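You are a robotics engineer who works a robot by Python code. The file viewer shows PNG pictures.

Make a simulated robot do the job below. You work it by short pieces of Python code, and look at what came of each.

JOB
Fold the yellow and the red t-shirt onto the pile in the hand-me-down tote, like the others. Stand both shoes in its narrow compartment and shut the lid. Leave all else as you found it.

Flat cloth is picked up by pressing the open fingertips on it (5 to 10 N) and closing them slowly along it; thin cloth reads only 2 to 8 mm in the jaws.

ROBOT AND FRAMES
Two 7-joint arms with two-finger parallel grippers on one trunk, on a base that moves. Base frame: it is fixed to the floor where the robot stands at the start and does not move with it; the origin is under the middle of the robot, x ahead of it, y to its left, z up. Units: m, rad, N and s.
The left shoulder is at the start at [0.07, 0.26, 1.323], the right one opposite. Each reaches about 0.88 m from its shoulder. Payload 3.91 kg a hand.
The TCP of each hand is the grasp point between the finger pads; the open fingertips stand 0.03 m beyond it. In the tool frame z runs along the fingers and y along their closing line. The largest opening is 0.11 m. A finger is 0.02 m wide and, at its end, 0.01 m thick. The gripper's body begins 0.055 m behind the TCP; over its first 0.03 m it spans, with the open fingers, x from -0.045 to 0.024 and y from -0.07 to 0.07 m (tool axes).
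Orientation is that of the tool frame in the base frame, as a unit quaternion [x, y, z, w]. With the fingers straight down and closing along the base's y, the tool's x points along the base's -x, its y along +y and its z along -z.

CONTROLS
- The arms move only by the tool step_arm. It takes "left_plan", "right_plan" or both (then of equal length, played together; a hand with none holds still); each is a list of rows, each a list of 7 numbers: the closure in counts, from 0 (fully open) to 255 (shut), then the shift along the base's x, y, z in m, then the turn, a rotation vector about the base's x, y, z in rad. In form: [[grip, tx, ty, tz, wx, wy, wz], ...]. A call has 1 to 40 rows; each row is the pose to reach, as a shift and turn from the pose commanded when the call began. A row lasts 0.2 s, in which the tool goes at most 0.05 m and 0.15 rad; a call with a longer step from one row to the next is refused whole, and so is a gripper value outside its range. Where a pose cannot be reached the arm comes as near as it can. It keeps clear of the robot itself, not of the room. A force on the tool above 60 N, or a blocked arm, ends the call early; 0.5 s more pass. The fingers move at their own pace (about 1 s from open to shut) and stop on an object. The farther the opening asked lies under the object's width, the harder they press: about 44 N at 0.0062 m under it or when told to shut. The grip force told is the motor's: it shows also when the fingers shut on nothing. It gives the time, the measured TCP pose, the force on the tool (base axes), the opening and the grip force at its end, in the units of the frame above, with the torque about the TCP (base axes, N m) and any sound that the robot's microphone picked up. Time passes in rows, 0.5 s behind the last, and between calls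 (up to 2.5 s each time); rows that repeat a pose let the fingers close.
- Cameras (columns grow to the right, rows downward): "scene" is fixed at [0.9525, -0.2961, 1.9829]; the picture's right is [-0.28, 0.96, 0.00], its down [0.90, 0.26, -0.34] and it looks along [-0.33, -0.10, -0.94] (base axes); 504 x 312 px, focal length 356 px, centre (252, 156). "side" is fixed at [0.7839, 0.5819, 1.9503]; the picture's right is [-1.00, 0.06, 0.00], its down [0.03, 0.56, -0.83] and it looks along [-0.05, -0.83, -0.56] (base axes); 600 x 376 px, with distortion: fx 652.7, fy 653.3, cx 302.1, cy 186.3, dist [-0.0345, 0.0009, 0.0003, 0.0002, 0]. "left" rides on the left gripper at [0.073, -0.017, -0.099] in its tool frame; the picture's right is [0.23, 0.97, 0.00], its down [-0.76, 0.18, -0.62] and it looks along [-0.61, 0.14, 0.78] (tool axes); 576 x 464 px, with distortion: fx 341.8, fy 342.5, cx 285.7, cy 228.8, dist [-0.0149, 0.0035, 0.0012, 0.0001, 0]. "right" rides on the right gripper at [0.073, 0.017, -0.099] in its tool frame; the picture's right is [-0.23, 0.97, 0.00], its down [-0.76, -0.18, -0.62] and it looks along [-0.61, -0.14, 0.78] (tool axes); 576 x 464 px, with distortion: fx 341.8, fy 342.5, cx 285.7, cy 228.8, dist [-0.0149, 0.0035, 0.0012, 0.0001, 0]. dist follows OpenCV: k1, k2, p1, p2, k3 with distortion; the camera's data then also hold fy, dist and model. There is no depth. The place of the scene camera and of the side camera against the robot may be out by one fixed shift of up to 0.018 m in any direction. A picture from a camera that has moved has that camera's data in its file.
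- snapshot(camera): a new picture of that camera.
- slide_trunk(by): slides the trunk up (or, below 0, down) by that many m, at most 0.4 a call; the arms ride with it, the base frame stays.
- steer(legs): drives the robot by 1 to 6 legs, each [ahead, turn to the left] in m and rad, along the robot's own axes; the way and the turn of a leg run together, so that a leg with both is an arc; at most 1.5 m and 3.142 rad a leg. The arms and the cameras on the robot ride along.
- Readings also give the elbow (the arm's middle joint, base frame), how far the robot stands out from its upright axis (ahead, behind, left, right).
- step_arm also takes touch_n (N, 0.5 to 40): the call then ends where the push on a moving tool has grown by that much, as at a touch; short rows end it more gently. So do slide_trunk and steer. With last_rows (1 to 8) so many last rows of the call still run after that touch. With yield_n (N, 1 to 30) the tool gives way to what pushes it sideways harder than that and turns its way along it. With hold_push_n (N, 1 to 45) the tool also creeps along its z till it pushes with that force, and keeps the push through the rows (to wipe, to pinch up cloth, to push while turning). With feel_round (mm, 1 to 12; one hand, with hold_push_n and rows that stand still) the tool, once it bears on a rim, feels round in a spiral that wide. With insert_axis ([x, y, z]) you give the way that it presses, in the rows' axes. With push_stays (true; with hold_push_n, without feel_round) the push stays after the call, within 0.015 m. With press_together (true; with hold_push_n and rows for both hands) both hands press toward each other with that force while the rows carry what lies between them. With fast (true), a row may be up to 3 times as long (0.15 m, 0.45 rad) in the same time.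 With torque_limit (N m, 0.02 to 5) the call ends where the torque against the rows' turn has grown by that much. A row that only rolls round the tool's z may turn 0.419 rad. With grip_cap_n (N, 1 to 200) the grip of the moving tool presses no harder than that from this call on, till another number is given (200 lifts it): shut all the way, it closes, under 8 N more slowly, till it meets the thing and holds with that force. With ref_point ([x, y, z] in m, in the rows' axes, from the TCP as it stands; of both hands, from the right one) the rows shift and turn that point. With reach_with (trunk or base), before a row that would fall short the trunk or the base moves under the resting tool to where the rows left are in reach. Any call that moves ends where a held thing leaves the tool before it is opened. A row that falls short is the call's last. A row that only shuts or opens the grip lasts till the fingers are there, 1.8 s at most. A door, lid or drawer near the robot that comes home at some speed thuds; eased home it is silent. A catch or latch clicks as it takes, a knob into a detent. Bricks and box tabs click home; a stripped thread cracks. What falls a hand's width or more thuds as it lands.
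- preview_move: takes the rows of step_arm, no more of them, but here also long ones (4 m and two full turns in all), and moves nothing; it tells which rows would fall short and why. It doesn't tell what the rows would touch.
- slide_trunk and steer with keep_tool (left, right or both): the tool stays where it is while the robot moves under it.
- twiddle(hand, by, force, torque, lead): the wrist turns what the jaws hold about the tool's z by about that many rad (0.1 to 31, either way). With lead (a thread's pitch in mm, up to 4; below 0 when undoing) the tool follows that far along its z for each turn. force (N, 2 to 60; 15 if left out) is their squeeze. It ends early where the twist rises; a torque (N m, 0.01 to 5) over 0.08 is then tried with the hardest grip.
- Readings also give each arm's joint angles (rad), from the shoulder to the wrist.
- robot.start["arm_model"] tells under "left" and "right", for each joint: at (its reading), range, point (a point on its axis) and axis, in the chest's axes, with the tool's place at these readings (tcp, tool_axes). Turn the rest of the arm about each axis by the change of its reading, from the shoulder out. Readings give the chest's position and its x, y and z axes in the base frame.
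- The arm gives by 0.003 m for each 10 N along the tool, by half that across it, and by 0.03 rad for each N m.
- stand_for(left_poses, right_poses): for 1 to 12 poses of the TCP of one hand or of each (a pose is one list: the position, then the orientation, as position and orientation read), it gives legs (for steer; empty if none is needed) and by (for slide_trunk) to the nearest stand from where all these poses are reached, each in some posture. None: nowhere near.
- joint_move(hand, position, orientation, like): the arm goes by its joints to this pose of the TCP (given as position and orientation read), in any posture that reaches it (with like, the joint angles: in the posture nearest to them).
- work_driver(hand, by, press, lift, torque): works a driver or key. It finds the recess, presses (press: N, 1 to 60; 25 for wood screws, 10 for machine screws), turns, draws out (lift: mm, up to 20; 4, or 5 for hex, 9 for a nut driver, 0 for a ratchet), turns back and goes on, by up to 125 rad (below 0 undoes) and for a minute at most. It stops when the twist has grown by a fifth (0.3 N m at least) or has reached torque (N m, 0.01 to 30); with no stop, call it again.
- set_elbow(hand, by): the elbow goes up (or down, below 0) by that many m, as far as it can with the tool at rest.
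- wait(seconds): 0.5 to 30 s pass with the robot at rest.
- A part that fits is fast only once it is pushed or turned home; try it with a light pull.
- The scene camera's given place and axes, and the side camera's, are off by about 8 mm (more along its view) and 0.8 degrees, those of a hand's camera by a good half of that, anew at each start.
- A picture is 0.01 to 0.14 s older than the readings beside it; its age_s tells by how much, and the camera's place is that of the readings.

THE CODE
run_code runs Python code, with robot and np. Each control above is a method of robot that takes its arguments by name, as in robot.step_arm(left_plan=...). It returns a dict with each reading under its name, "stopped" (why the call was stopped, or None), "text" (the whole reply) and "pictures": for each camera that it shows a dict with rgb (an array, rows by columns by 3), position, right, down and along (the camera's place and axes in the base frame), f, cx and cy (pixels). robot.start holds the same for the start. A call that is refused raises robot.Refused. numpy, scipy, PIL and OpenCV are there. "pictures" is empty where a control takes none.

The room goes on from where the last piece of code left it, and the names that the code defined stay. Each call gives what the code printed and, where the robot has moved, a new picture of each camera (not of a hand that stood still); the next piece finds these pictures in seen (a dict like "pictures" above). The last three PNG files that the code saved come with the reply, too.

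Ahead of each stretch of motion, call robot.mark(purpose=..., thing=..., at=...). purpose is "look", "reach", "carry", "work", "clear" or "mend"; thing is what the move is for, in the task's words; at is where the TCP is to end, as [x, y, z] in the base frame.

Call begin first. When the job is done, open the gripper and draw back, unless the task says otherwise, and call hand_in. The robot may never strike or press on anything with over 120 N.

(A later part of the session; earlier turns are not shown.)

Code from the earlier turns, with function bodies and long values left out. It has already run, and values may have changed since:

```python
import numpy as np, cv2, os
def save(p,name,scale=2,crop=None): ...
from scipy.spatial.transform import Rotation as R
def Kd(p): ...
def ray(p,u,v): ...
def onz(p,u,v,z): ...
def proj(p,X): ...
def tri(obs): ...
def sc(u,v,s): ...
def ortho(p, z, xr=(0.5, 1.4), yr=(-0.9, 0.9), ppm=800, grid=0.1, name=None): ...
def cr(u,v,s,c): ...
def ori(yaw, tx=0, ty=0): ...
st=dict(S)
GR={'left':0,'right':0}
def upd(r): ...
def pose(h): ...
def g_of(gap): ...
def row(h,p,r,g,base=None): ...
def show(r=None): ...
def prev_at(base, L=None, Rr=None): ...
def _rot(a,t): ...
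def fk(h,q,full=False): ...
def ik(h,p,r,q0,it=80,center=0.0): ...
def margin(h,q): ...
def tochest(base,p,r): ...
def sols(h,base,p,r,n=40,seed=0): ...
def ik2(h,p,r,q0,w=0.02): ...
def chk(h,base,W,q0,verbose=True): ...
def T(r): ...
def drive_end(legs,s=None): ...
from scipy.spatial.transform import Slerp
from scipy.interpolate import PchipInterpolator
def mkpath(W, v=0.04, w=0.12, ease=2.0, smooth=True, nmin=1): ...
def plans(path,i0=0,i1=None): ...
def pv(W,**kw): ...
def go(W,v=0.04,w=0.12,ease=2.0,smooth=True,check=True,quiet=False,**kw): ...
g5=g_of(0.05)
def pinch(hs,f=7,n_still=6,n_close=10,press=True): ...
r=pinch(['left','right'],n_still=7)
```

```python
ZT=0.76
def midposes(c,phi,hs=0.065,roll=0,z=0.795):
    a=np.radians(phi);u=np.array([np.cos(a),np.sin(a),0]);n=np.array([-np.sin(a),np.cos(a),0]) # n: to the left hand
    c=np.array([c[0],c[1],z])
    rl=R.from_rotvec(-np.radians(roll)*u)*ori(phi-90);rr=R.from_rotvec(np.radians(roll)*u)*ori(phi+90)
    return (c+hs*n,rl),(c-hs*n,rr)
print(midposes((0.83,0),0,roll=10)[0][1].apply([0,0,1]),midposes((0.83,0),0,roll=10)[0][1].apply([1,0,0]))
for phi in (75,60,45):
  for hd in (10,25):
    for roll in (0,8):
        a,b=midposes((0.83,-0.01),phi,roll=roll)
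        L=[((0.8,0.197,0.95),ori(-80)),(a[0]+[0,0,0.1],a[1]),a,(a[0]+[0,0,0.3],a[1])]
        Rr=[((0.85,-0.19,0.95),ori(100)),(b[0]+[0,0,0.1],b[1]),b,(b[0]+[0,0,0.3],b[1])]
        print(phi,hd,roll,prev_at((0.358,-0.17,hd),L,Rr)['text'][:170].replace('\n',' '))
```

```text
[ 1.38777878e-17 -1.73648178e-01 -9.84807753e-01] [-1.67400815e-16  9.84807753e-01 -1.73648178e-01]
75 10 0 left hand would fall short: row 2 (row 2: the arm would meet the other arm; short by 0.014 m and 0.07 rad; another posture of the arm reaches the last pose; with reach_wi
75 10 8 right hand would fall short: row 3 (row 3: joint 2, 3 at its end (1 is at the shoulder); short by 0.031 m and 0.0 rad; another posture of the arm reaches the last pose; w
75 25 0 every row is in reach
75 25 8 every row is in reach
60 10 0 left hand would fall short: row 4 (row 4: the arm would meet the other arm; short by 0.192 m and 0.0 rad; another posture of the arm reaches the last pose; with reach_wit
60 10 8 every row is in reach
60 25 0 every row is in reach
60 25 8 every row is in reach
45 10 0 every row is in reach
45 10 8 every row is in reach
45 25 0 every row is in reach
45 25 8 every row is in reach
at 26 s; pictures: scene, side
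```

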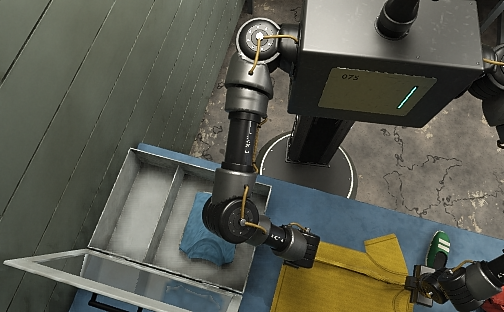

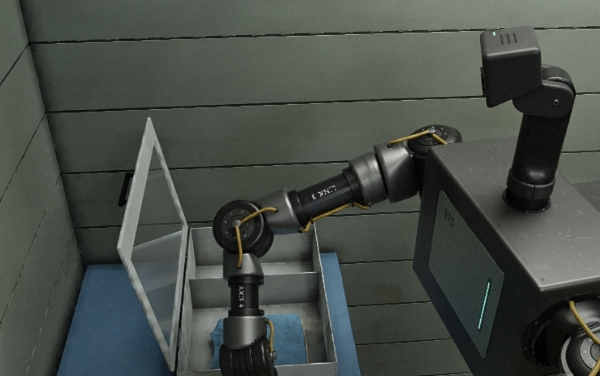

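```python
def linepose(mid,phi,sep,s,h,tilt,g=255,zt=None):
    # two hands on a line along phi (left hand at its + end); s across it, h fingertip height over table; tilt: fingers lean toward +s
    a=np.radians(phi);u=np.array([np.cos(a),np.sin(a),0]);d=np.array([np.sin(a),-np.cos(a),0])
    Rt=R.from_rotvec(-np.radians(tilt)*u)
    out=[]
    for sg,yaw in ((1,phi-180),(-1,phi)):
        r=Rt*ori(yaw);tip=np.array([mid[0],mid[1],(zt or ZT+0.002)+h])+sg*sep/2*u+s*d
        out.append((tip-0.03*r.apply([0,0,1]),r,g))
    return out
def two(lst): return {'left':[a for a,b in lst],'right':[b for a,b in lst]}
print(linepose((0,0),90,0.39,0,0,20)[0][1].apply([0,0,1]),linepose((0,0),90,0.39,0,0,20)[0][1].apply([1,0,0]))
sep=float(np.linalg.norm(pose('left')[0]-pose('right')[0]))+0.003;print(sep)
MID=(0.782,0.035);PHI=55
cm=((pose('left')[0]+pose('right')[0])/2)[:2]
lift=[linepose(cm,90.9,sep,0.02,0.08,0),linepose((0.81,0.02),72,sep,0.0,0.25,0),linepose(MID,PHI,sep,-0.015,0.355,0)]
lay=[linepose(MID,PHI,sep,0.18,0.157,22),linepose(MID,PHI,sep,0.023,0.012,25),linepose(MID,PHI,sep,-0.02,0.12,10)]
c=np.array(MID)+0.09*np.array([np.sin(np.radians(PHI)),-np.cos(np.radians(PHI))])
a,b=midposes(c,PHI,roll=4)
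mp=[((a[0]+[0,0,0.1],a[1],255),(b[0]+[0,0,0.1],b[1],255)),((*a,255),(*b,255)),((a[0]+[0,0,0.3],a[1],255),(b[0]+[0,0,0.3],b[1],255))]
print(pv(two(lift+lay+mp)))
```

```text
[ 3.42020143e-01 -2.77555756e-17 -9.39692621e-01] [-1.54390389e-16  1.00000000e+00 -8.32667268e-17]
0.3900449844656303
83 rows: right hand would fall short: row 9, 10, 11, 12, 20, 21 (row 9: joint 5, 7 at its end (1 is at the shoulder); short by 0.023 m and 0.07 rad; another posture of the arm reaches the last pose; with reach_with the robot looks for a place from which the rows are in reach)
at 26 s; pictures: scene, side
```

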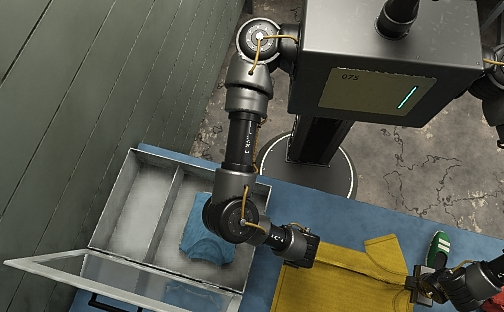

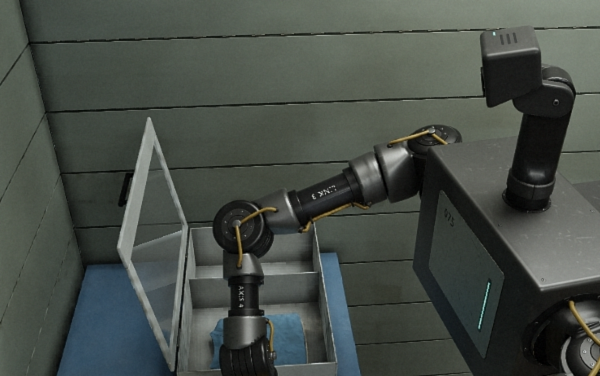

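```python
def dvec(phi): return np.array([np.sin(np.radians(phi)),-np.cos(np.radians(phi))])
for PHI,MID in ((60,(0.80,0.03)),(62,(0.79,0.03)),(65,(0.78,0.03)),(60,(0.82,0.02)),(65,(0.80,0.02))):
    lift=[linepose(cm,90.9,sep,0.02,0.08,0),linepose((0.82,0.02),75,sep,0.0,0.25,0),linepose(MID,PHI,sep,-0.015,0.355,0)]
    lay=[linepose(MID,PHI,sep,0.18,0.157,22),linepose(MID,PHI,sep,0.023,0.012,22),linepose(MID,PHI,sep,0.02,0.1,10)]
    c=np.array(MID)+0.09*dvec(PHI)
    a,b=midposes(c,PHI,roll=6)
    mp=[((a[0]+[0,0,0.1],a[1],255),(b[0]+[0,0,0.1],b[1],255)),((*a,255),(*b,255)),((a[0]+[0,0,0.2],a[1],255),(b[0]+[0,0,0.2],b[1],255))]
    print(PHI,MID,pv(two(lift+lay+mp))[:420])
```

```text
60 (0.8, 0.03) 61 rows: right hand would fall short: row 35, 36, 37 (row 35: joint 2, 3 at its end (1 is at the shoulder); short by 0.038 m and 0.0 rad; another posture of the arm reaches the last pose; with reach_with the robot looks for a place from which the rows are in reach)
62 (0.79, 0.03) 61 rows: right hand would fall short: row 35, 36, 37 (row 35: joint 2, 3 at its end (1 is at the shoulder); short by 0.03 m and 0.0 rad; another posture of the arm reaches the last pose; with reach_with the robot looks for a place from which the rows are in reach)
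65 (0.78, 0.03) 61 rows: right hand would fall short: row 35, 36, 37 (row 35: joint 2, 3 at its end (1 is at the shoulder); short by 0.039 m and 0.0 rad; another posture of the arm reaches the last pose; with reach_with the robot looks for a place from which the rows are in reach)
60 (0.82, 0.02) 61 rows: right hand would fall short: row 34, 35, 36, 37, 38 (row 34: joint 2, 3 at its end (1 is at the shoulder); short by 0.029 m and 0.017 rad; another posture of the arm reaches the last pose; with reach_with the robot looks for a place from which the rows are in reach)
65 (0.8, 0.02) 61 rows: right hand would fall short: row 34, 35, 36, 37, 38 (row 34: joint 2, 3 at its end (1 is at the shoulder); short by 0.02 m and 0.0 rad; another posture of the arm reaches the last pose; with reach_with the robot looks for a place from which the rows are in reach)
at 26 s; pictures: scene, side
```

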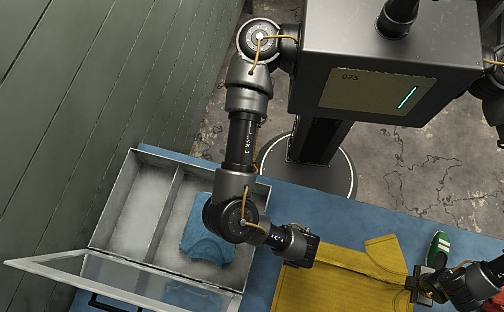

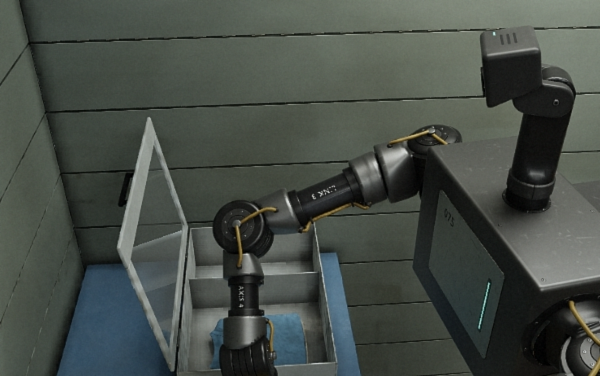

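```python
PHI=63;MID=(0.787,0.03)
lift=[linepose(cm,90.9,sep,0.02,0.08,0),linepose((0.82,0.02),76,sep,0.0,0.25,0),linepose(MID,PHI,sep,-0.015,0.355,0)]
robot.mark(purpose='work',thing='yellow t-shirt',at=list(lift[-1][0][0]))
r=go(two(lift),v=0.028,w=0.08,ease=3)
```

```text
left [0.8622 0.2112 1.1432] z [-0.01 -0.   -1.  ] x [ 0.46  0.89 -0.01] F [-0.1, -0.6, -0.2] gap 0.0035 gf 44.6 q [2.028, 0.555, -2.1, 1.63, -1.278, 0.377, 0.382] elb [0.657, 0.325, 1.458]
right [ 0.685 -0.137  1.144] z [-0.  0. -1.] x [-0.45 -0.89 -0.  ] F [0.5, 0.6, -0.3] gap 0.0035 gf 43.9 q [2.0, 0.017, -1.672, 2.278, -1.215, 0.265, 2.927] elb [0.809, -0.33, 1.478]
base [0.3576, -0.1711, 0.173] chest [0.3592, -0.1693, 1.3234] t 30.2
at 31 s; pictures: scene, right, left, side
```

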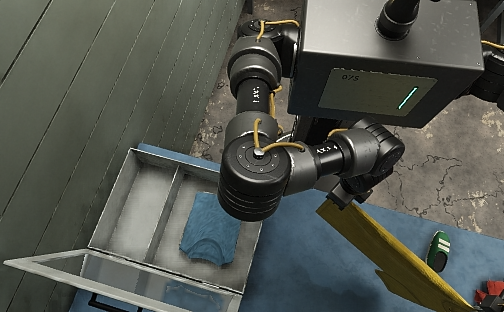

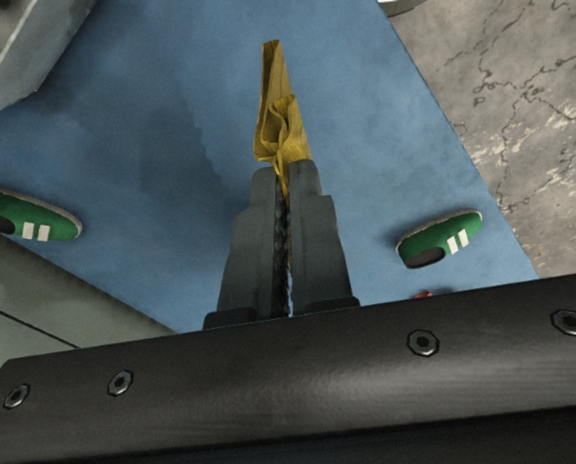

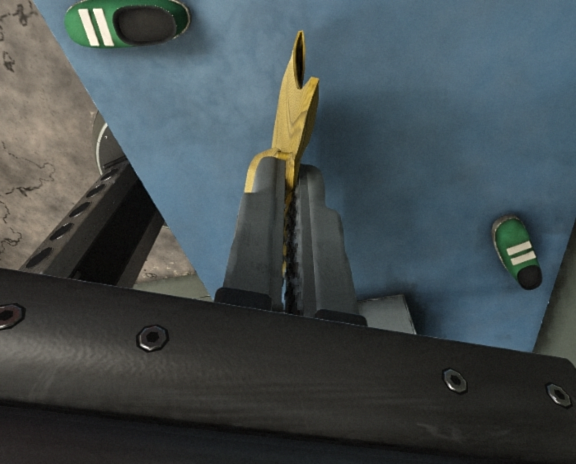

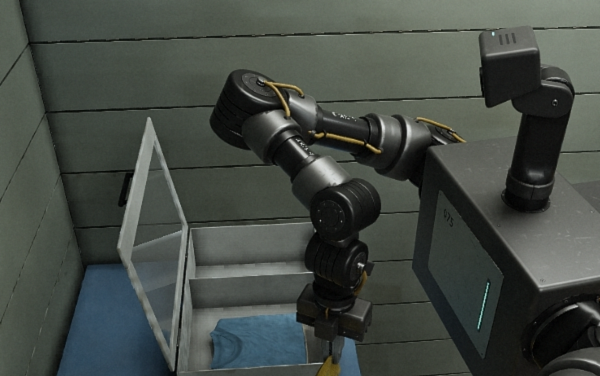

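```python
save(seen['right'],'a.png',4,crop=(200,20,380,230))
W=[linepose(MID,PHI,sep,0.18,0.157,20)]
robot.mark(purpose='work',thing='yellow t-shirt',at=list(W[-1][0][0]))
r=go(two(W),v=0.02,w=0.06,ease=3,smooth=False)
```

```text
left [1.0272 0.126  0.9472] z [ 0.31 -0.15 -0.94] x [0.45 0.89 0.01] F [-0.6, -0.6, -0.1] gap 0.0035 gf 44.1 q [1.534, 0.264, -2.093, 1.002, -0.744, 0.169, 0.239] elb [0.737, 0.234, 1.292]
right [ 0.8501 -0.2213  0.9472] z [ 0.3  -0.15 -0.94] x [-0.46 -0.89 -0.  ] F [0.5, 0.6, -0.3] gap 0.0035 gf 44.1 q [1.67, 0.068, -2.213, 1.913, -1.206, -0.323, 2.48] elb [0.846, -0.35, 1.341]
base [0.3576, -0.1711, 0.173] chest [0.3594, -0.1695, 1.3213] t 35.7
at 36 s; pictures: scene, right, left, side, a.png
```

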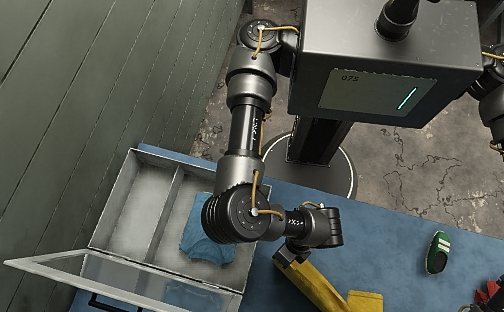

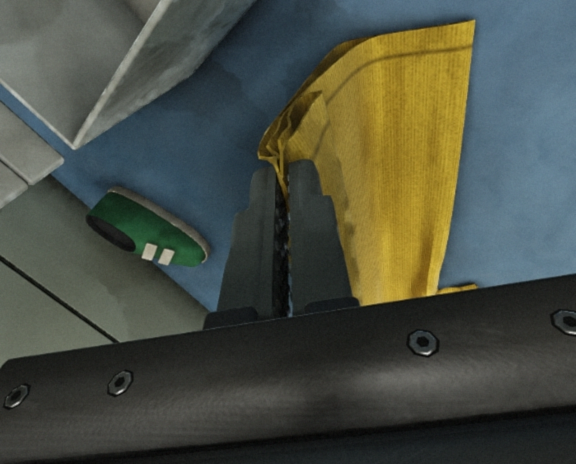

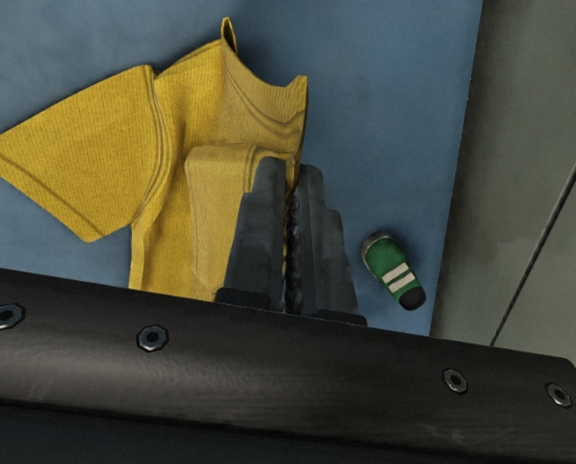

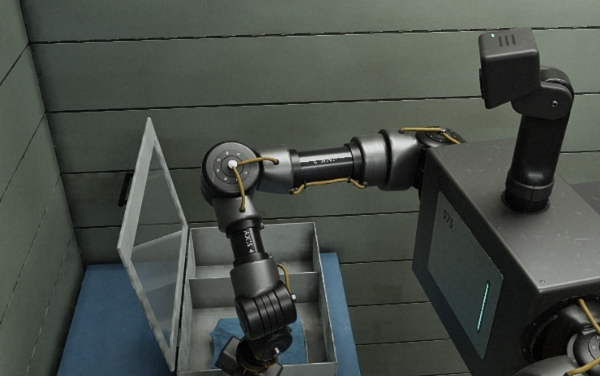

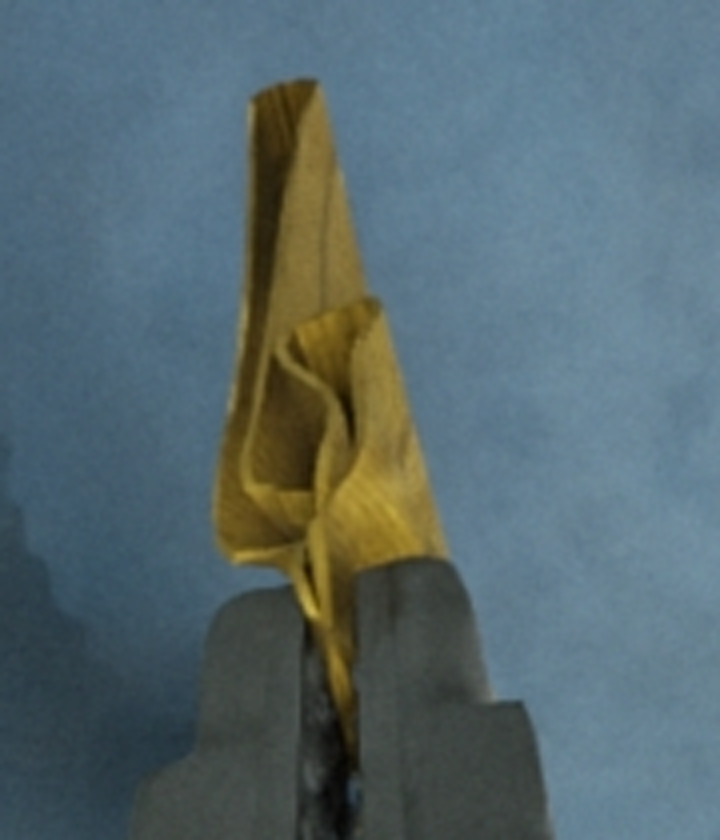

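```python
def su(X,mid=None,phi=None):
    mid=MID if mid is None else mid;phi=PHI if phi is None else phi
    a=np.radians(phi);v=np.array(X[:2])-np.array(mid)
    return round(float(v@dvec(phi)),4),round(float(v@[np.cos(a),np.sin(a)]),4)
l,r_=seen['left'],seen['right']
for nm,p,u,v in (('hem corner',r_,475,19),('side mid',r_,440,280),('armpit',l,133,225),('shoulder',l,152,67),('sleeve tip',l,-2,135),('sleeve low',l,88,241),('side',l,129,285)):
    print(nm,su(onz(p,u,v,0.764)))
save(l,'a.png',3,crop=(0,0,400,320))
```

```text
hem corner (0.1007, -0.2119)
side mid (0.111, 0.0332)
armpit (0.1195, 0.0451)
shoulder (0.1368, 0.1887)
sleeve tip (0.0364, 0.1304)
sleeve low (0.0807, 0.0281)
side (0.1124, -0.0381)
at 36 s; pictures: a.png
```

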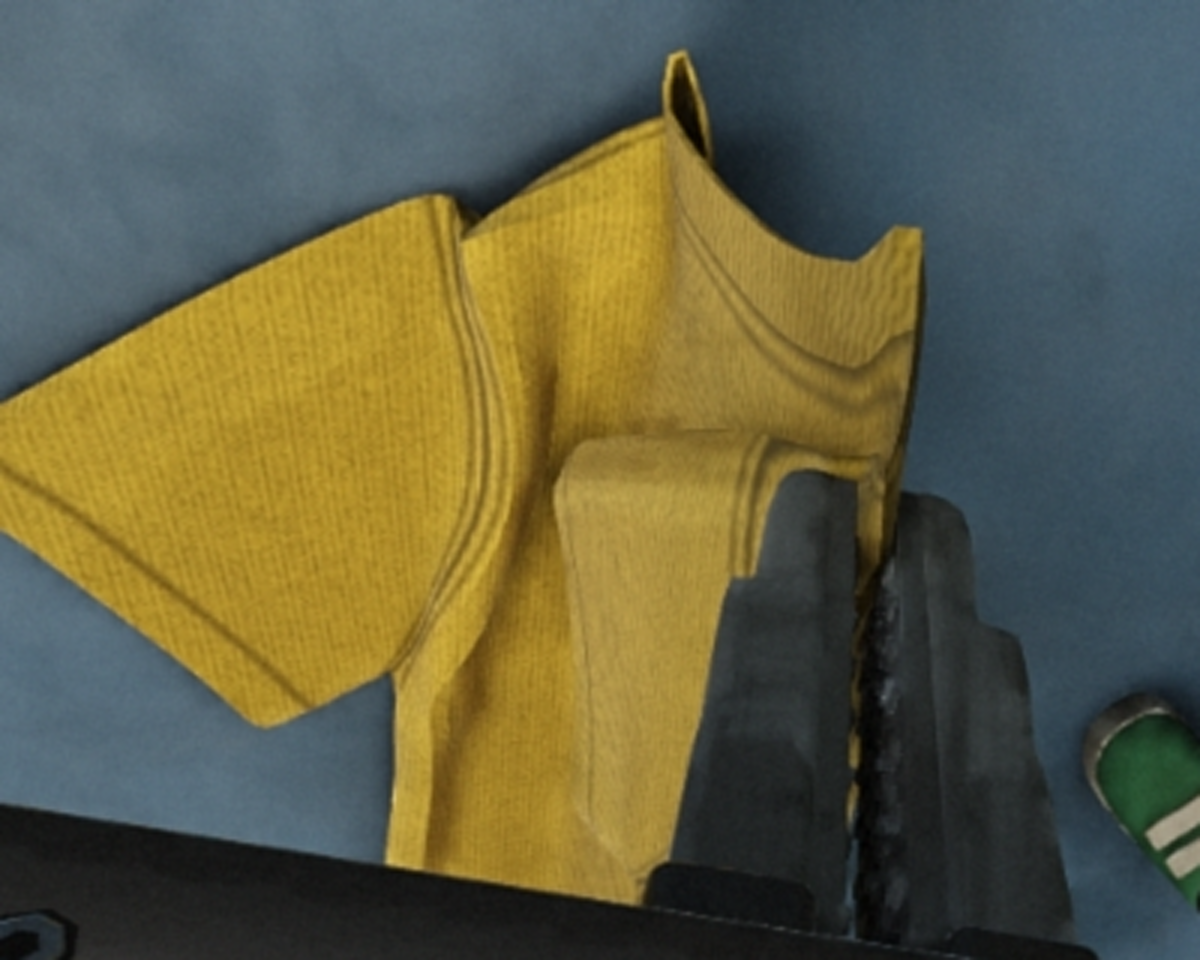

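```python
W=[linepose(MID,PHI,sep,0.125,0.130,24),linepose(MID,PHI,sep,0.065,0.072,28),linepose(MID,PHI,sep,0.016,0.018,30)]
print(pv(two(W),v=0.018))
robot.mark(purpose='work',thing='yellow t-shirt',at=list(W[-1][0][0]))
r=go(two(W),v=0.018,w=0.06,ease=2.5)
```

```text
15 rows: right hand would fall short: row 14, 15 (row 14: the arm would meet the robot's body; short by 0.011 m and 0.017 rad; another posture of the arm reaches the last pose; with reach_with the robot looks for a place from which the rows are in reach)
15 rows: right hand would fall short: row 14, 15 (row 14: joint 2, 5 at its end (1 is at the shoulder); short by 0.012 m and 0.017 rad; another posture of the arm reaches the last pose; with reach_with the robot looks for a place from which the rows are in reach)
Traceback (most recent call last):
  File "code22", line 5, in <module>
    r=go(two(W),v=0.018,w=0.06,ease=2.5)
  File "code13", line 39, in go
    if 'every row is in reach' not in t: print(t);raise Exception('not in reach')
                                                  ^^^^^^^^^^^^^^^^^^^^^^^^^^^^^^^
Exception: not in reach
at 36 s; pictures: scene, side
```

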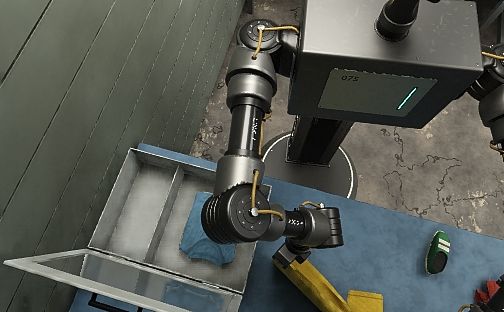

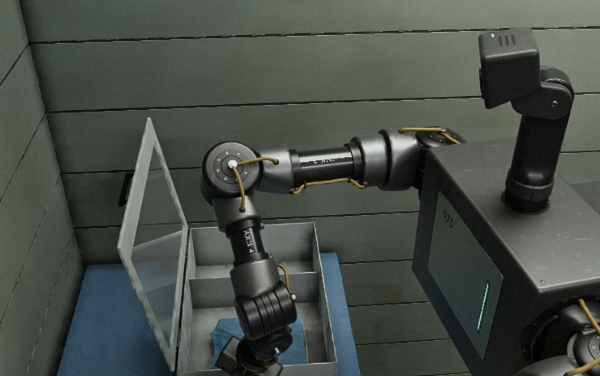

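```python
W=[linepose(MID,PHI,sep,0.125,0.130,22),linepose(MID,PHI,sep,0.065,0.072,22),linepose(MID,PHI,sep,0.016,0.016,22)]
robot.mark(purpose='work',thing='yellow t-shirt',at=list(W[-1][0][0]))
r=go(two(W),v=0.018,w=0.06,ease=2.5)
```

```text
left [0.8797 0.2015 0.8061] z [ 0.33 -0.17 -0.93] x [ 0.45  0.89 -0.  ] F [-0.3, -0.7, 0.3] gap 0.0035 gf 44.4 q [1.295, 0.606, -2.155, 1.382, -0.426, -0.15, 0.122] elb [0.654, 0.343, 1.218]
right [ 0.7025 -0.1459  0.8062] z [ 0.34 -0.17 -0.92] x [-0.46 -0.89  0.  ] F [0.6, 0.5, -0.2] gap 0.0035 gf 44.4 q [1.223, -0.323, -2.323, 1.662, -1.361, -0.541, 2.817] elb [0.767, -0.219, 1.183]
base [0.3576, -0.1711, 0.173] chest [0.3594, -0.1696, 1.3229] t 39.7
at 40 s; pictures: scene, right, left, side
```

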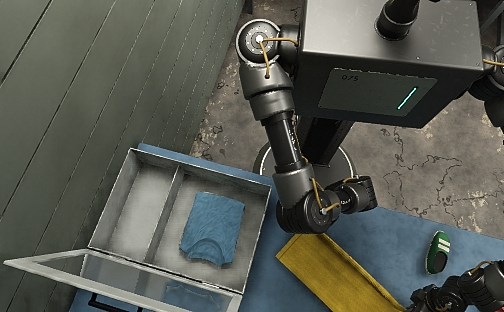

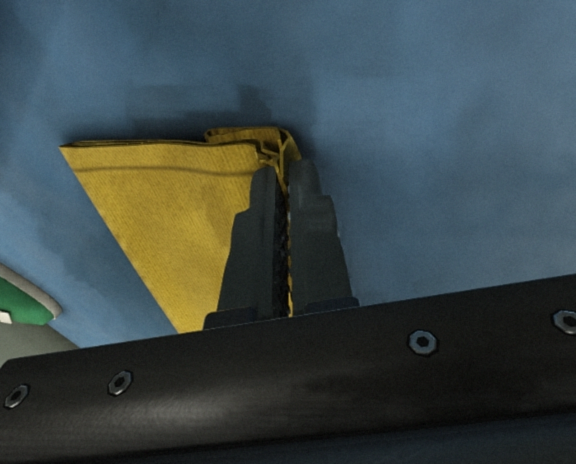

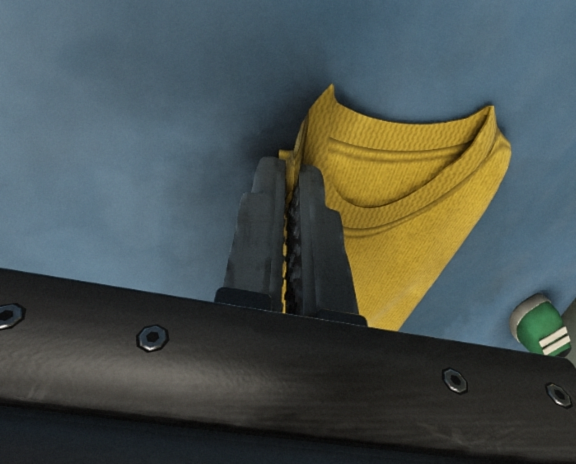

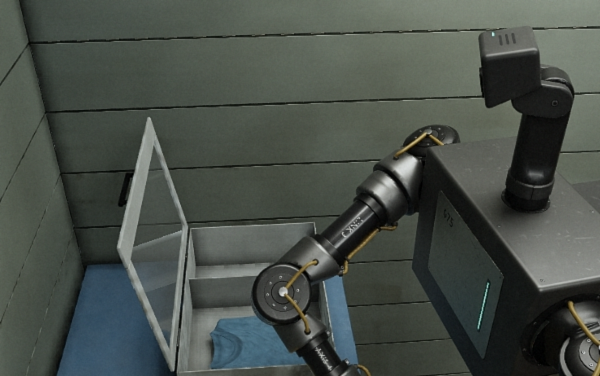

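```python
def rel(hs,gap,n=3,dz=0.0):
    g=g_of(gap)
    r=upd(robot.step_arm(**{h+'_plan':[[int(GR[h]+(g-GR[h])*min(1,(i+1)/max(n-1,1))),0,0,dz*(i+1)/n,0,0,0] for i in range(n)] for h in hs}))
    for h in hs: GR[h]=g
    return r
g4=g_of(0.045)
c=np.array(MID)+0.09*dvec(PHI)
a,b=midposes(c,PHI,roll=0)
w1=linepose(MID,PHI,sep,0.016,0.07,14,g=g4)
w2=((np.array([0.835,0.13,1.0]),ori(-65),g4),(np.array([0.83,-0.13,1.0]),ori(115),g4))
print(pv(two([w1,w2])))
robot.mark(purpose='clear',thing='yellow t-shirt',at=list(w2[0][0]))
rel(['left','right'],0.04,n=4,dz=0.004)
r=go(two([w1,w2]),v=0.035)
```

```text
12 rows: every row is in reach
left [0.8348 0.1299 1.0002] z [ 0.   -0.01 -1.  ] x [-0.42  0.91 -0.01] F [0.3, -0.1, -0.1] gap 0.0452 gf 0.1 q [1.646, 0.489, -1.936, 1.738, -1.229, 0.014, 1.501] elb [0.7, 0.308, 1.344]
right [ 0.8297 -0.1299  1.    ] z [ 0.  0. -1.] x [ 0.42 -0.91  0.  ] F [0.4, -0.2, 0.1] gap 0.0445 gf 0.2 q [1.707, 0.056, -2.018, 1.738, -1.115, 0.063, 1.403] elb [0.844, -0.343, 1.367]
base [0.3576, -0.1711, 0.173] chest [0.3592, -0.1693, 1.3289] t 43.9
at 44 s; pictures: scene, right, left, side
```

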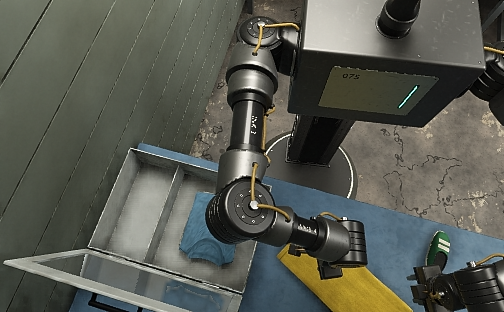

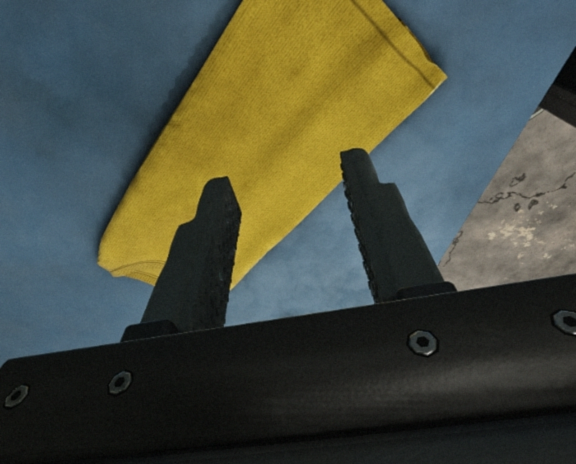

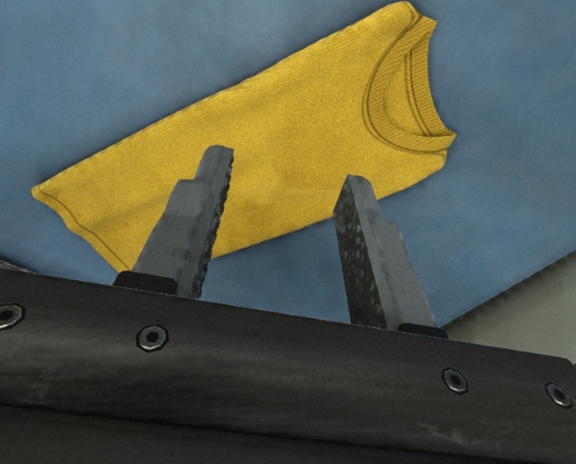

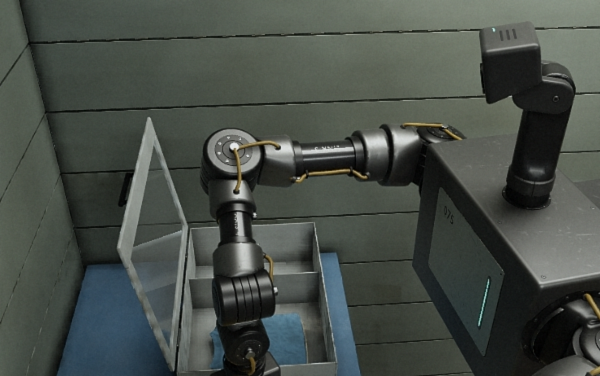

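```python
P3=dict(seen)
ortho(seen['left'],0.77,xr=(0.6,1.15),yr=(-0.3,0.3),ppm=1600,grid=0.05,name='b.png');ortho(seen['right'],0.77,xr=(0.6,1.15),yr=(-0.3,0.3),ppm=1600,grid=0.05,name='c.png');
l,r_=seen['left'],seen['right']
print(tri([(l,32,189),(r_,447,77)]))
for nm,p,u,v in (('hem near',l,32,189),('sh near',l,410,2),('collar near',l,437,20),('collar far',l,457,135),('sh far',l,444,166),('edge near',l,220,92),('edge far',l,280,236),('hem near r',r_,447,77),('far r',r_,170,120),('near r',r_,380,140),('sh far r',r_,97,262)):
    print(nm,su(onz(p,u,v,0.768)))
```

```text
(array([ 0.6874, -0.1496,  0.7739]), [0.0015, 0.0015])
hem near (-0.005, -0.2101)
sh near (-0.0015, 0.2211)
collar near (0.0206, 0.2388)
collar far (0.1326, 0.2396)
sh far (0.1634, 0.2218)
edge near (-0.0054, 0.0431)
edge far (0.1782, 0.0178)
hem near r (-0.0117, -0.2066)
far r (0.1677, -0.0104)
near r (-0.0103, -0.1265)
sh far r (0.1547, 0.2288)
at 44 s; pictures: b.png, c.png
```

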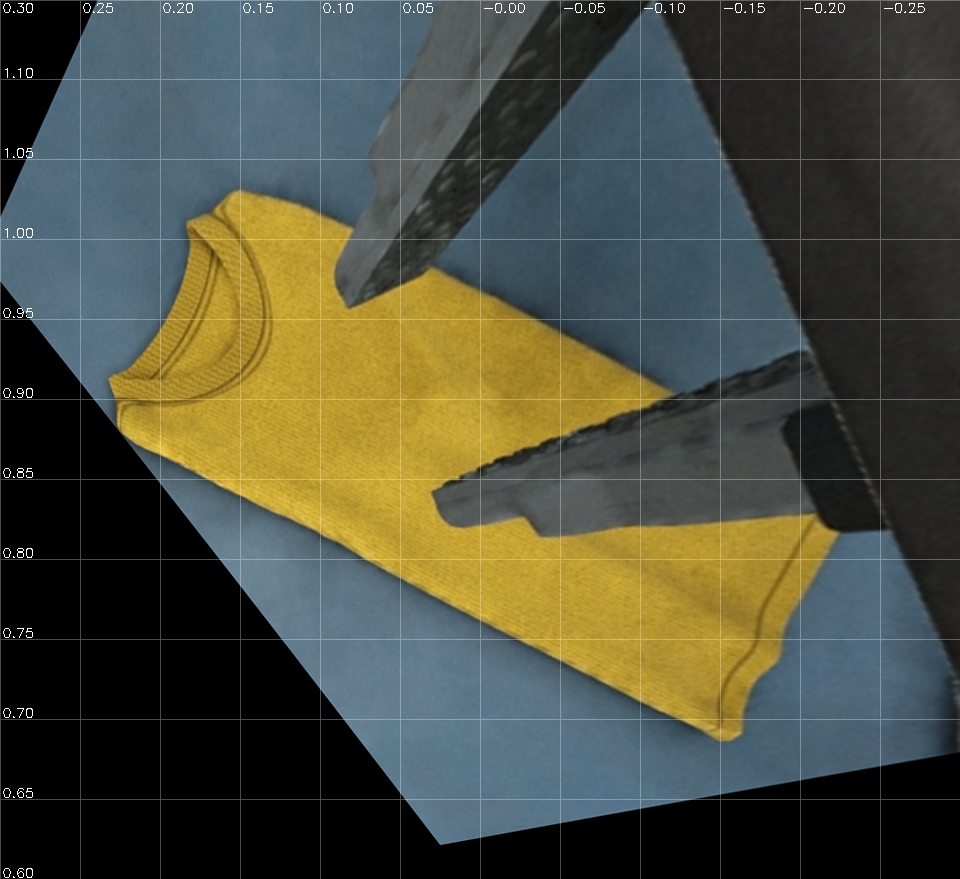

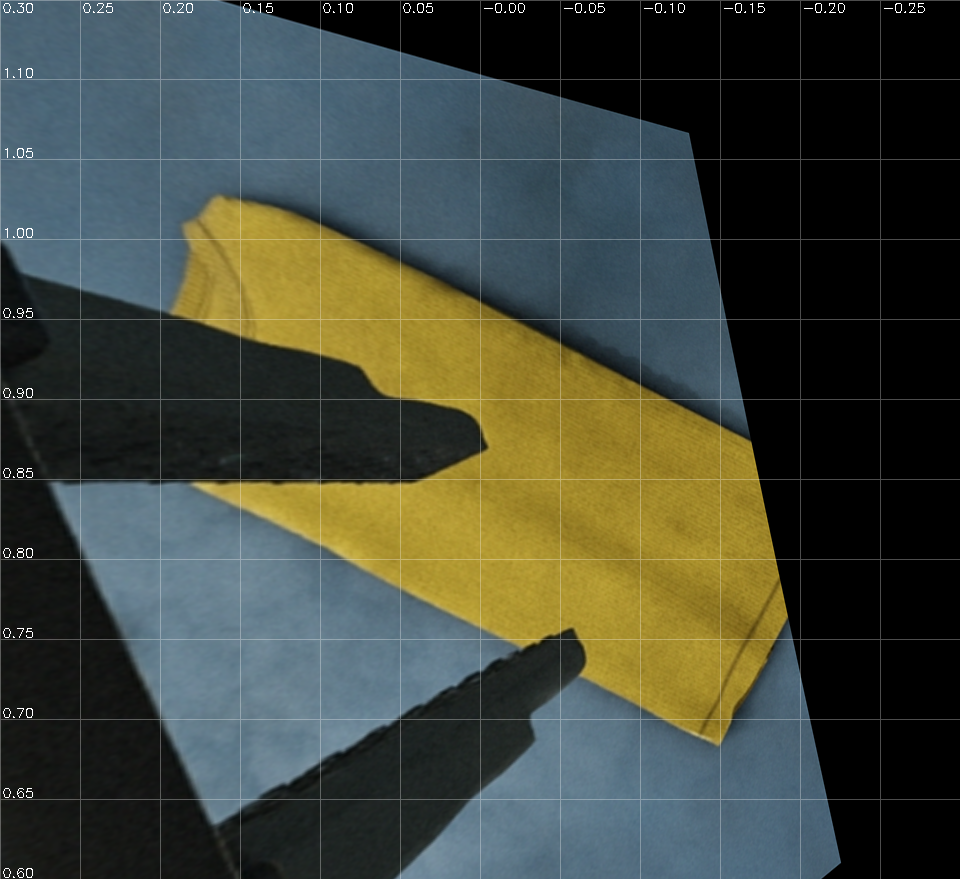

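```python
uvec=lambda phi:np.array([np.cos(np.radians(phi)),np.sin(np.radians(phi))])
c=np.array(MID)+0.082*dvec(PHI)+0.008*uvec(PHI);print(c)
for dz in (0,-0.05,-0.08):
  for roll in (0,3,6):
    a,b=midposes(c,PHI,hs=0.066,roll=roll,z=0.794)
    a2,b2=midposes((0.83,-0.05),40,hs=0.066,roll=roll,z=1.17)
    L=[(a[0]+[0,0,0.05],a[1]),a,(a[0]+[0,0,0.2],a[1]),a2];Rr=[(b[0]+[0,0,0.05],b[1]),b,(b[0]+[0,0,0.2],b[1]),b2]
    print(dz,roll,prev_at((0.3576,-0.1711,np.degrees(0.173),dz),L,Rr)['text'][:150].replace('\n',' '))
```

```text
[ 8.63694459e-01 -9.91687851e-05]
0 0 left hand would fall short: row 1 (row 1: the arm would meet the other arm; short by 0.018 m and 0.07 rad; another posture of the arm reaches the last
0 3 right hand would fall short: row 1, 2, 3 (row 1: joint 2, 3 at its end (1 is at the shoulder); short by 0.005 m and 0.017 rad; another posture of the 
0 6 right hand would fall short: row 1, 2, 3 (row 1: joint 2, 3 at its end (1 is at the shoulder); short by 0.005 m and 0.017 rad; another posture of the 
-0.05 0 left hand would fall short: row 2, 3 (row 2: the arm would meet the other arm; short by 0.02 m and 0.0 rad; another posture of the arm reaches the las
-0.05 3 right hand would fall short: row 2 (row 2: joint 2, 3 at its end (1 is at the shoulder); short by 0.009 m and 0.0 rad; another posture of the arm reac
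-0.05 6 right hand would fall short: row 2 (row 2: joint 2, 3 at its end (1 is at the shoulder); short by 0.009 m and 0.0 rad; another posture of the arm reac
-0.08 0 every row is in reach
-0.08 3 every row is in reach
-0.08 6 every row is in reach
at 44 s; pictures: scene, side
```

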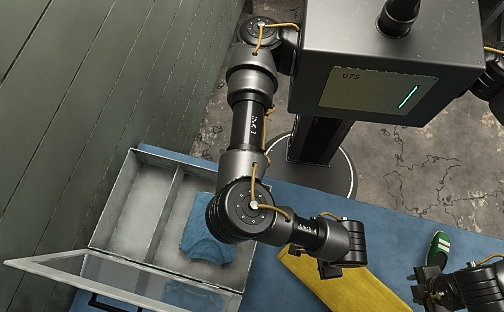

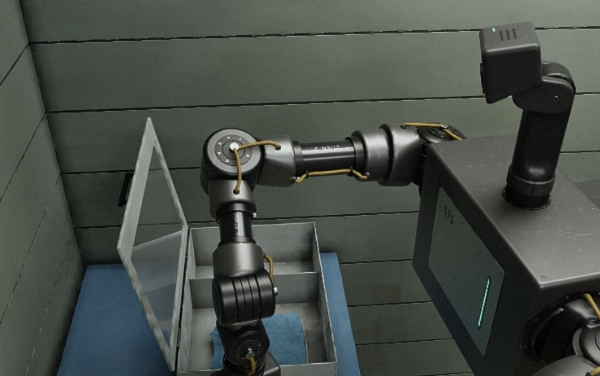

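```python
a,b=midposes(c,PHI,hs=0.066,roll=3,z=0.806)
robot.mark(purpose='reach',thing='yellow t-shirt',at=list(a[0]))
r=upd(robot.slide_trunk(by=-0.10))
W={'left':[(a[0]+[0,0.01,0.04],a[1],g5),(a[0],a[1],g5)],'right':[(b[0]+[0,-0.01,0.04],b[1],g5),(b[0],b[1],g5)]}
r=go(W,v=0.03,w=0.11)
```

```text
left [0.8049 0.0298 0.8057] z [ 0.04 -0.02 -1.  ] x [-0.89  0.45 -0.05] F [0.5, -0.1, 0.1] gap 0.0484 gf 0.0 q [1.403, 0.298, -1.902, 1.719, -1.178, -0.25, 2.33] elb [0.727, 0.243, 1.157]
right [ 0.9226 -0.0302  0.8048] z [-0.05  0.02 -1.  ] x [ 0.89 -0.45 -0.05] F [0.1, -0.1, 0.3] gap 0.0476 gf 0.2 q [1.445, -0.349, -2.288, 0.681, -1.002, 0.469, 0.271] elb [0.784, -0.206, 1.165]
base [0.3576, -0.1711, 0.173] chest [0.3592, -0.1694, 1.2288] t 48.4
at 49 s; pictures: scene, right, left, side
```

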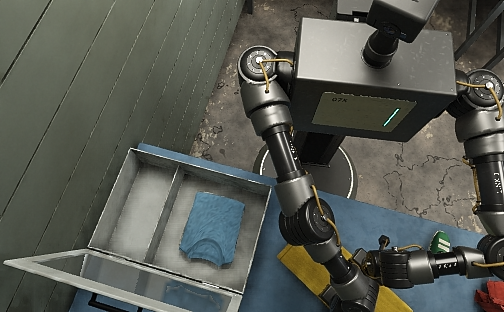

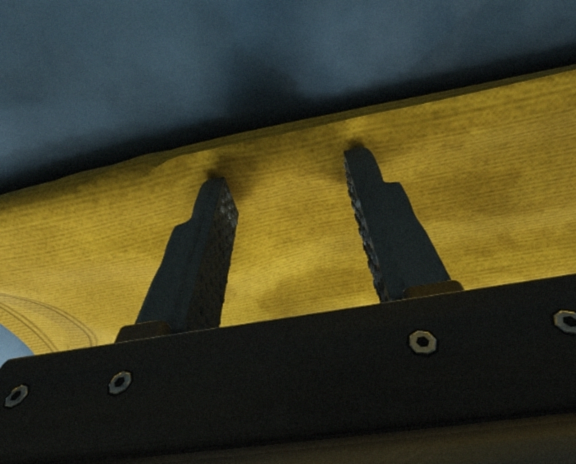

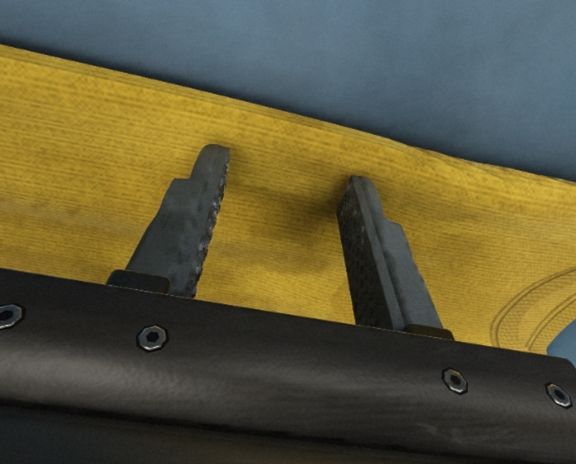

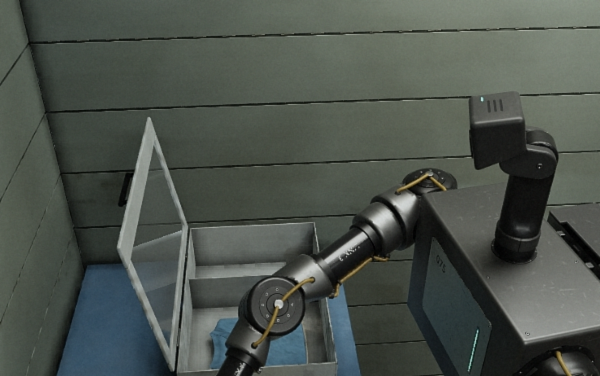

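```python
robot.mark(purpose='work',thing='yellow t-shirt',at=[0.805,0.03,0.795])
r=pinch(['left','right'],f=8,n_still=8)
```

```text
left [0.805  0.0294 0.7946] z [ 0.05 -0.02 -1.  ] x [-0.89  0.45 -0.05] F [0.7, 0.4, 7.2] gap 0.0484 gf 0.1 q [1.381, 0.293, -1.909, 1.689, -1.162, -0.264, 2.307] elb [0.726, 0.241, 1.148]
right [ 0.9217 -0.0298  0.7942] z [-0.04  0.02 -1.  ] x [ 0.89 -0.45 -0.05] F [0.5, -0.6, 7.6] gap 0.0499 gf 0.1 q [1.415, -0.363, -2.313, 0.637, -0.986, 0.48, 0.264] elb [0.779, -0.202, 1.1551]
base [0.3576, -0.1711, 0.173] chest [0.3579, -0.1698, 1.2289] t 50.3
left [0.8051 0.0285 0.795 ] z [ 0.05 -0.02 -1.  ] x [-0.89  0.45 -0.05] F [-0.1, -1.0, 7.0] gap 0.0074 gf 23.0 q [1.377, 0.293, -1.904, 1.689, -1.166, -0.264, 2.306] elb [0.726, 0.241, 1.148]
right [ 0.9219 -0.0296  0.7942] z [-0.04  0.03 -1.  ] x [ 0.89 -0.45 -0.05] F [0.5, -0.1, 8.6] gap 0.007 gf 16.0 q [1.412, -0.363, -2.309, 0.632, -0.99, 0.478, 0.26] elb [0.779, -0.202, 1.154]
base [0.3576, -0.1711, 0.173] chest [0.3578, -0.1701, 1.2288] t 58.6
at 59 s; pictures: scene, right, left, side
```

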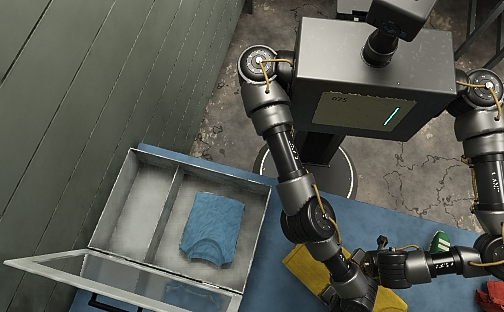

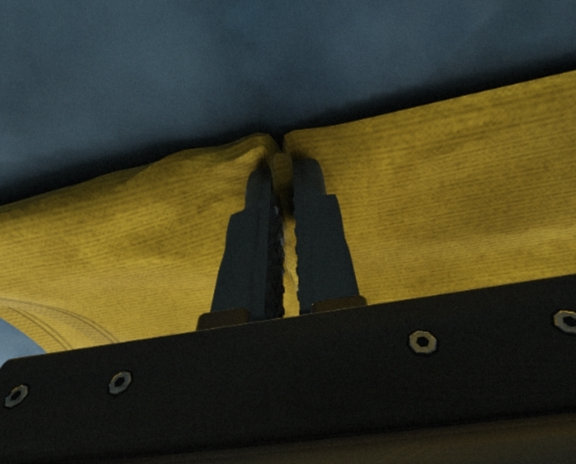

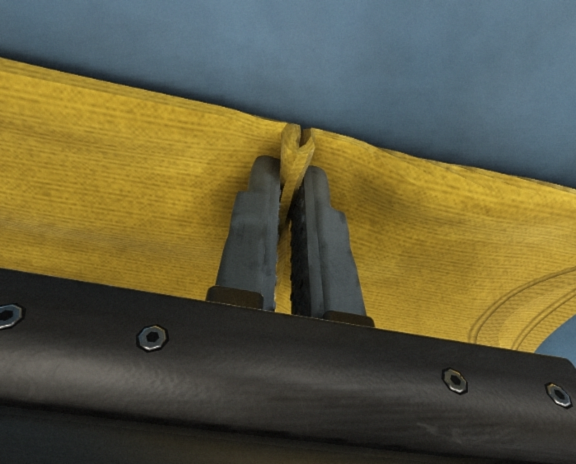

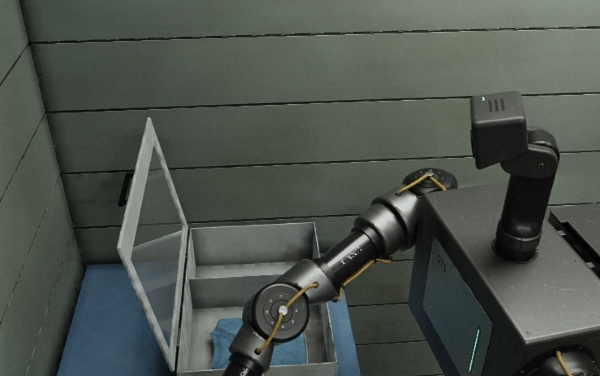

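```python
def pairpose(c,phi,z,hs=0.066,roll=3,tilt=0,g=255):
    # fingertip line centre c at fingertip height z; phi = direction of the collar; tilt leans fingers toward phi
    a=np.radians(phi);u=np.array([np.cos(a),np.sin(a),0]);n=np.array([-np.sin(a),np.cos(a),0])
    Rt=R.from_rotvec(-np.radians(tilt)*n);out=[]
    for sg,yaw in ((1,phi-90),(-1,phi+90)):
        r=Rt*R.from_rotvec(-sg*np.radians(roll)*u)*ori(yaw)
        tip=np.array([c[0],c[1],z])+sg*hs*n
        out.append((tip-0.03*r.apply([0,0,1]),r,g))
    return out
HS=0.0648
W=[pairpose(c,PHI,0.86,HS),pairpose(c,PHI-3,1.0,HS),pairpose((0.905,-0.135),35,1.15,HS,tilt=8)]
print(pairpose(c,0,0.86,HS,tilt=10)[0][1].apply([0,0,1]))
print(pv(two(W),v=0.028,w=0.08,ease=3))
Wt=[pairpose((0.83,-0.468),0,1.15,HS,tilt=8),pairpose((0.94,-0.468),0,1.13,HS,tilt=18),pairpose((0.94,-0.468),0,1.0,HS,tilt=18),pairpose((0.83,-0.468),0,0.91,HS,tilt=10),pairpose((0.735,-0.468),0,0.83,HS,tilt=0)]
for hd in (-20,-25,-30):
    print(hd,prev_at((0.3576,-0.1711,hd),[w[:2] for w in two(W[:2])['left'][:0]+two(Wt)['left']],[w[:2] for w in two(Wt)['right']])['text'][:300])
```

```text
[ 0.1734102  -0.05233596 -0.98345811]
20 rows: every row is in reach
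-20 every row is in reach
-25 every row is in reach
-30 every row is in reach
at 59 s; pictures: scene, side
```

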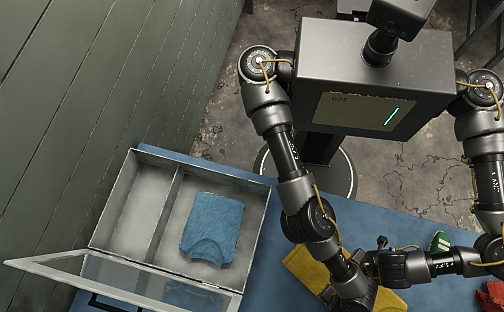

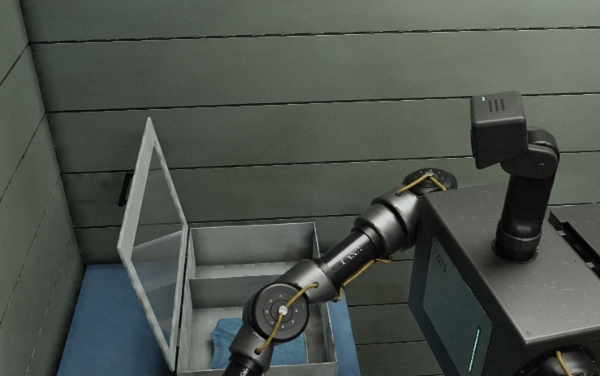

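```python
W=[pairpose(c,PHI,0.86,HS),pairpose(c,PHI-3,1.0,HS),pairpose((0.90,-0.16),32,1.15,HS,tilt=8)]
robot.mark(purpose='carry',thing='yellow t-shirt',at=[0.735,-0.403,0.86])
r=go(two(W),v=0.028,w=0.08,ease=3)
```

```text
left [ 0.8624 -0.1049  1.1759] z [ 0.15  0.03 -0.99] x [-0.52  0.85 -0.05] F [0.6, 0.0, -0.2] gap 0.007 gf 22.2 q [2.292, -0.089, -1.923, 1.534, -1.19, 0.583, 2.012] elb [0.678, 0.087, 1.468]
right [ 0.9317 -0.2185  1.1759] z [ 0.08  0.12 -0.99] x [ 0.54 -0.84 -0.05] F [-0.1, 0.3, -0.4] gap 0.0066 gf 15.1 q [2.246, 0.337, -1.993, 1.639, -1.204, 0.552, 0.92] elb [0.779, -0.46, 1.448]
base [0.3576, -0.1711, 0.173] chest [0.3595, -0.1694, 1.2289] t 63.0
at 63 s; pictures: scene, right, left, side
```

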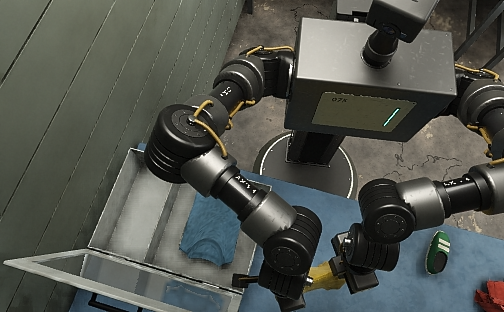

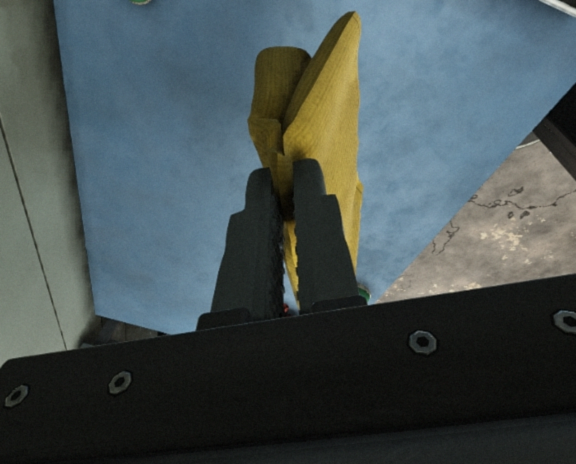

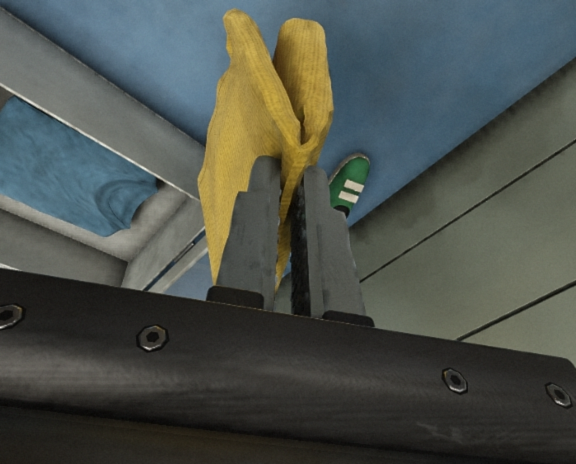

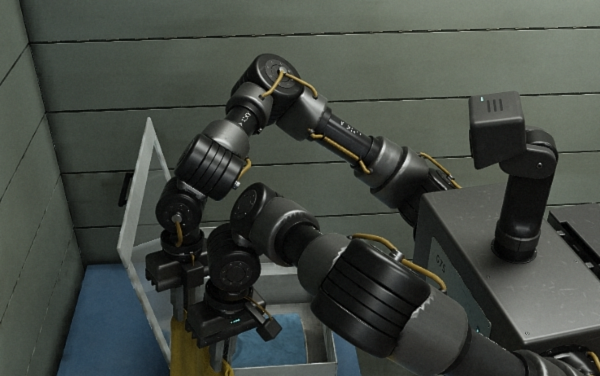

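```python
robot.mark(purpose='carry',thing='yellow t-shirt',at=[0.735,-0.403,0.86])
r=upd(robot.steer(legs=[[0,-0.558]]));show(r)
```

```text
left [ 0.819  -0.3833  1.1758] z [ 0.14 -0.05 -0.99] x [ 0.02  1.   -0.05] F [0.3, -0.3, -0.1] gap 0.007 gf 21.1 q [2.292, -0.087, -1.922, 1.536, -1.19, 0.581, 2.014] elb [0.766, -0.123, 1.468]
right [ 0.8172 -0.5165  1.1757] z [ 0.13  0.05 -0.99] x [ 0.   -1.   -0.05] F [0.1, 0.3, -0.3] gap 0.0066 gf 15.5 q [2.246, 0.335, -1.993, 1.637, -1.21, 0.55, 0.925] elb [0.559, -0.639, 1.448]
base [0.357, -0.1696, -0.388] chest [0.3599, -0.1689, 1.2289] t 66.3
at 67 s; pictures: scene, right, left, side
```

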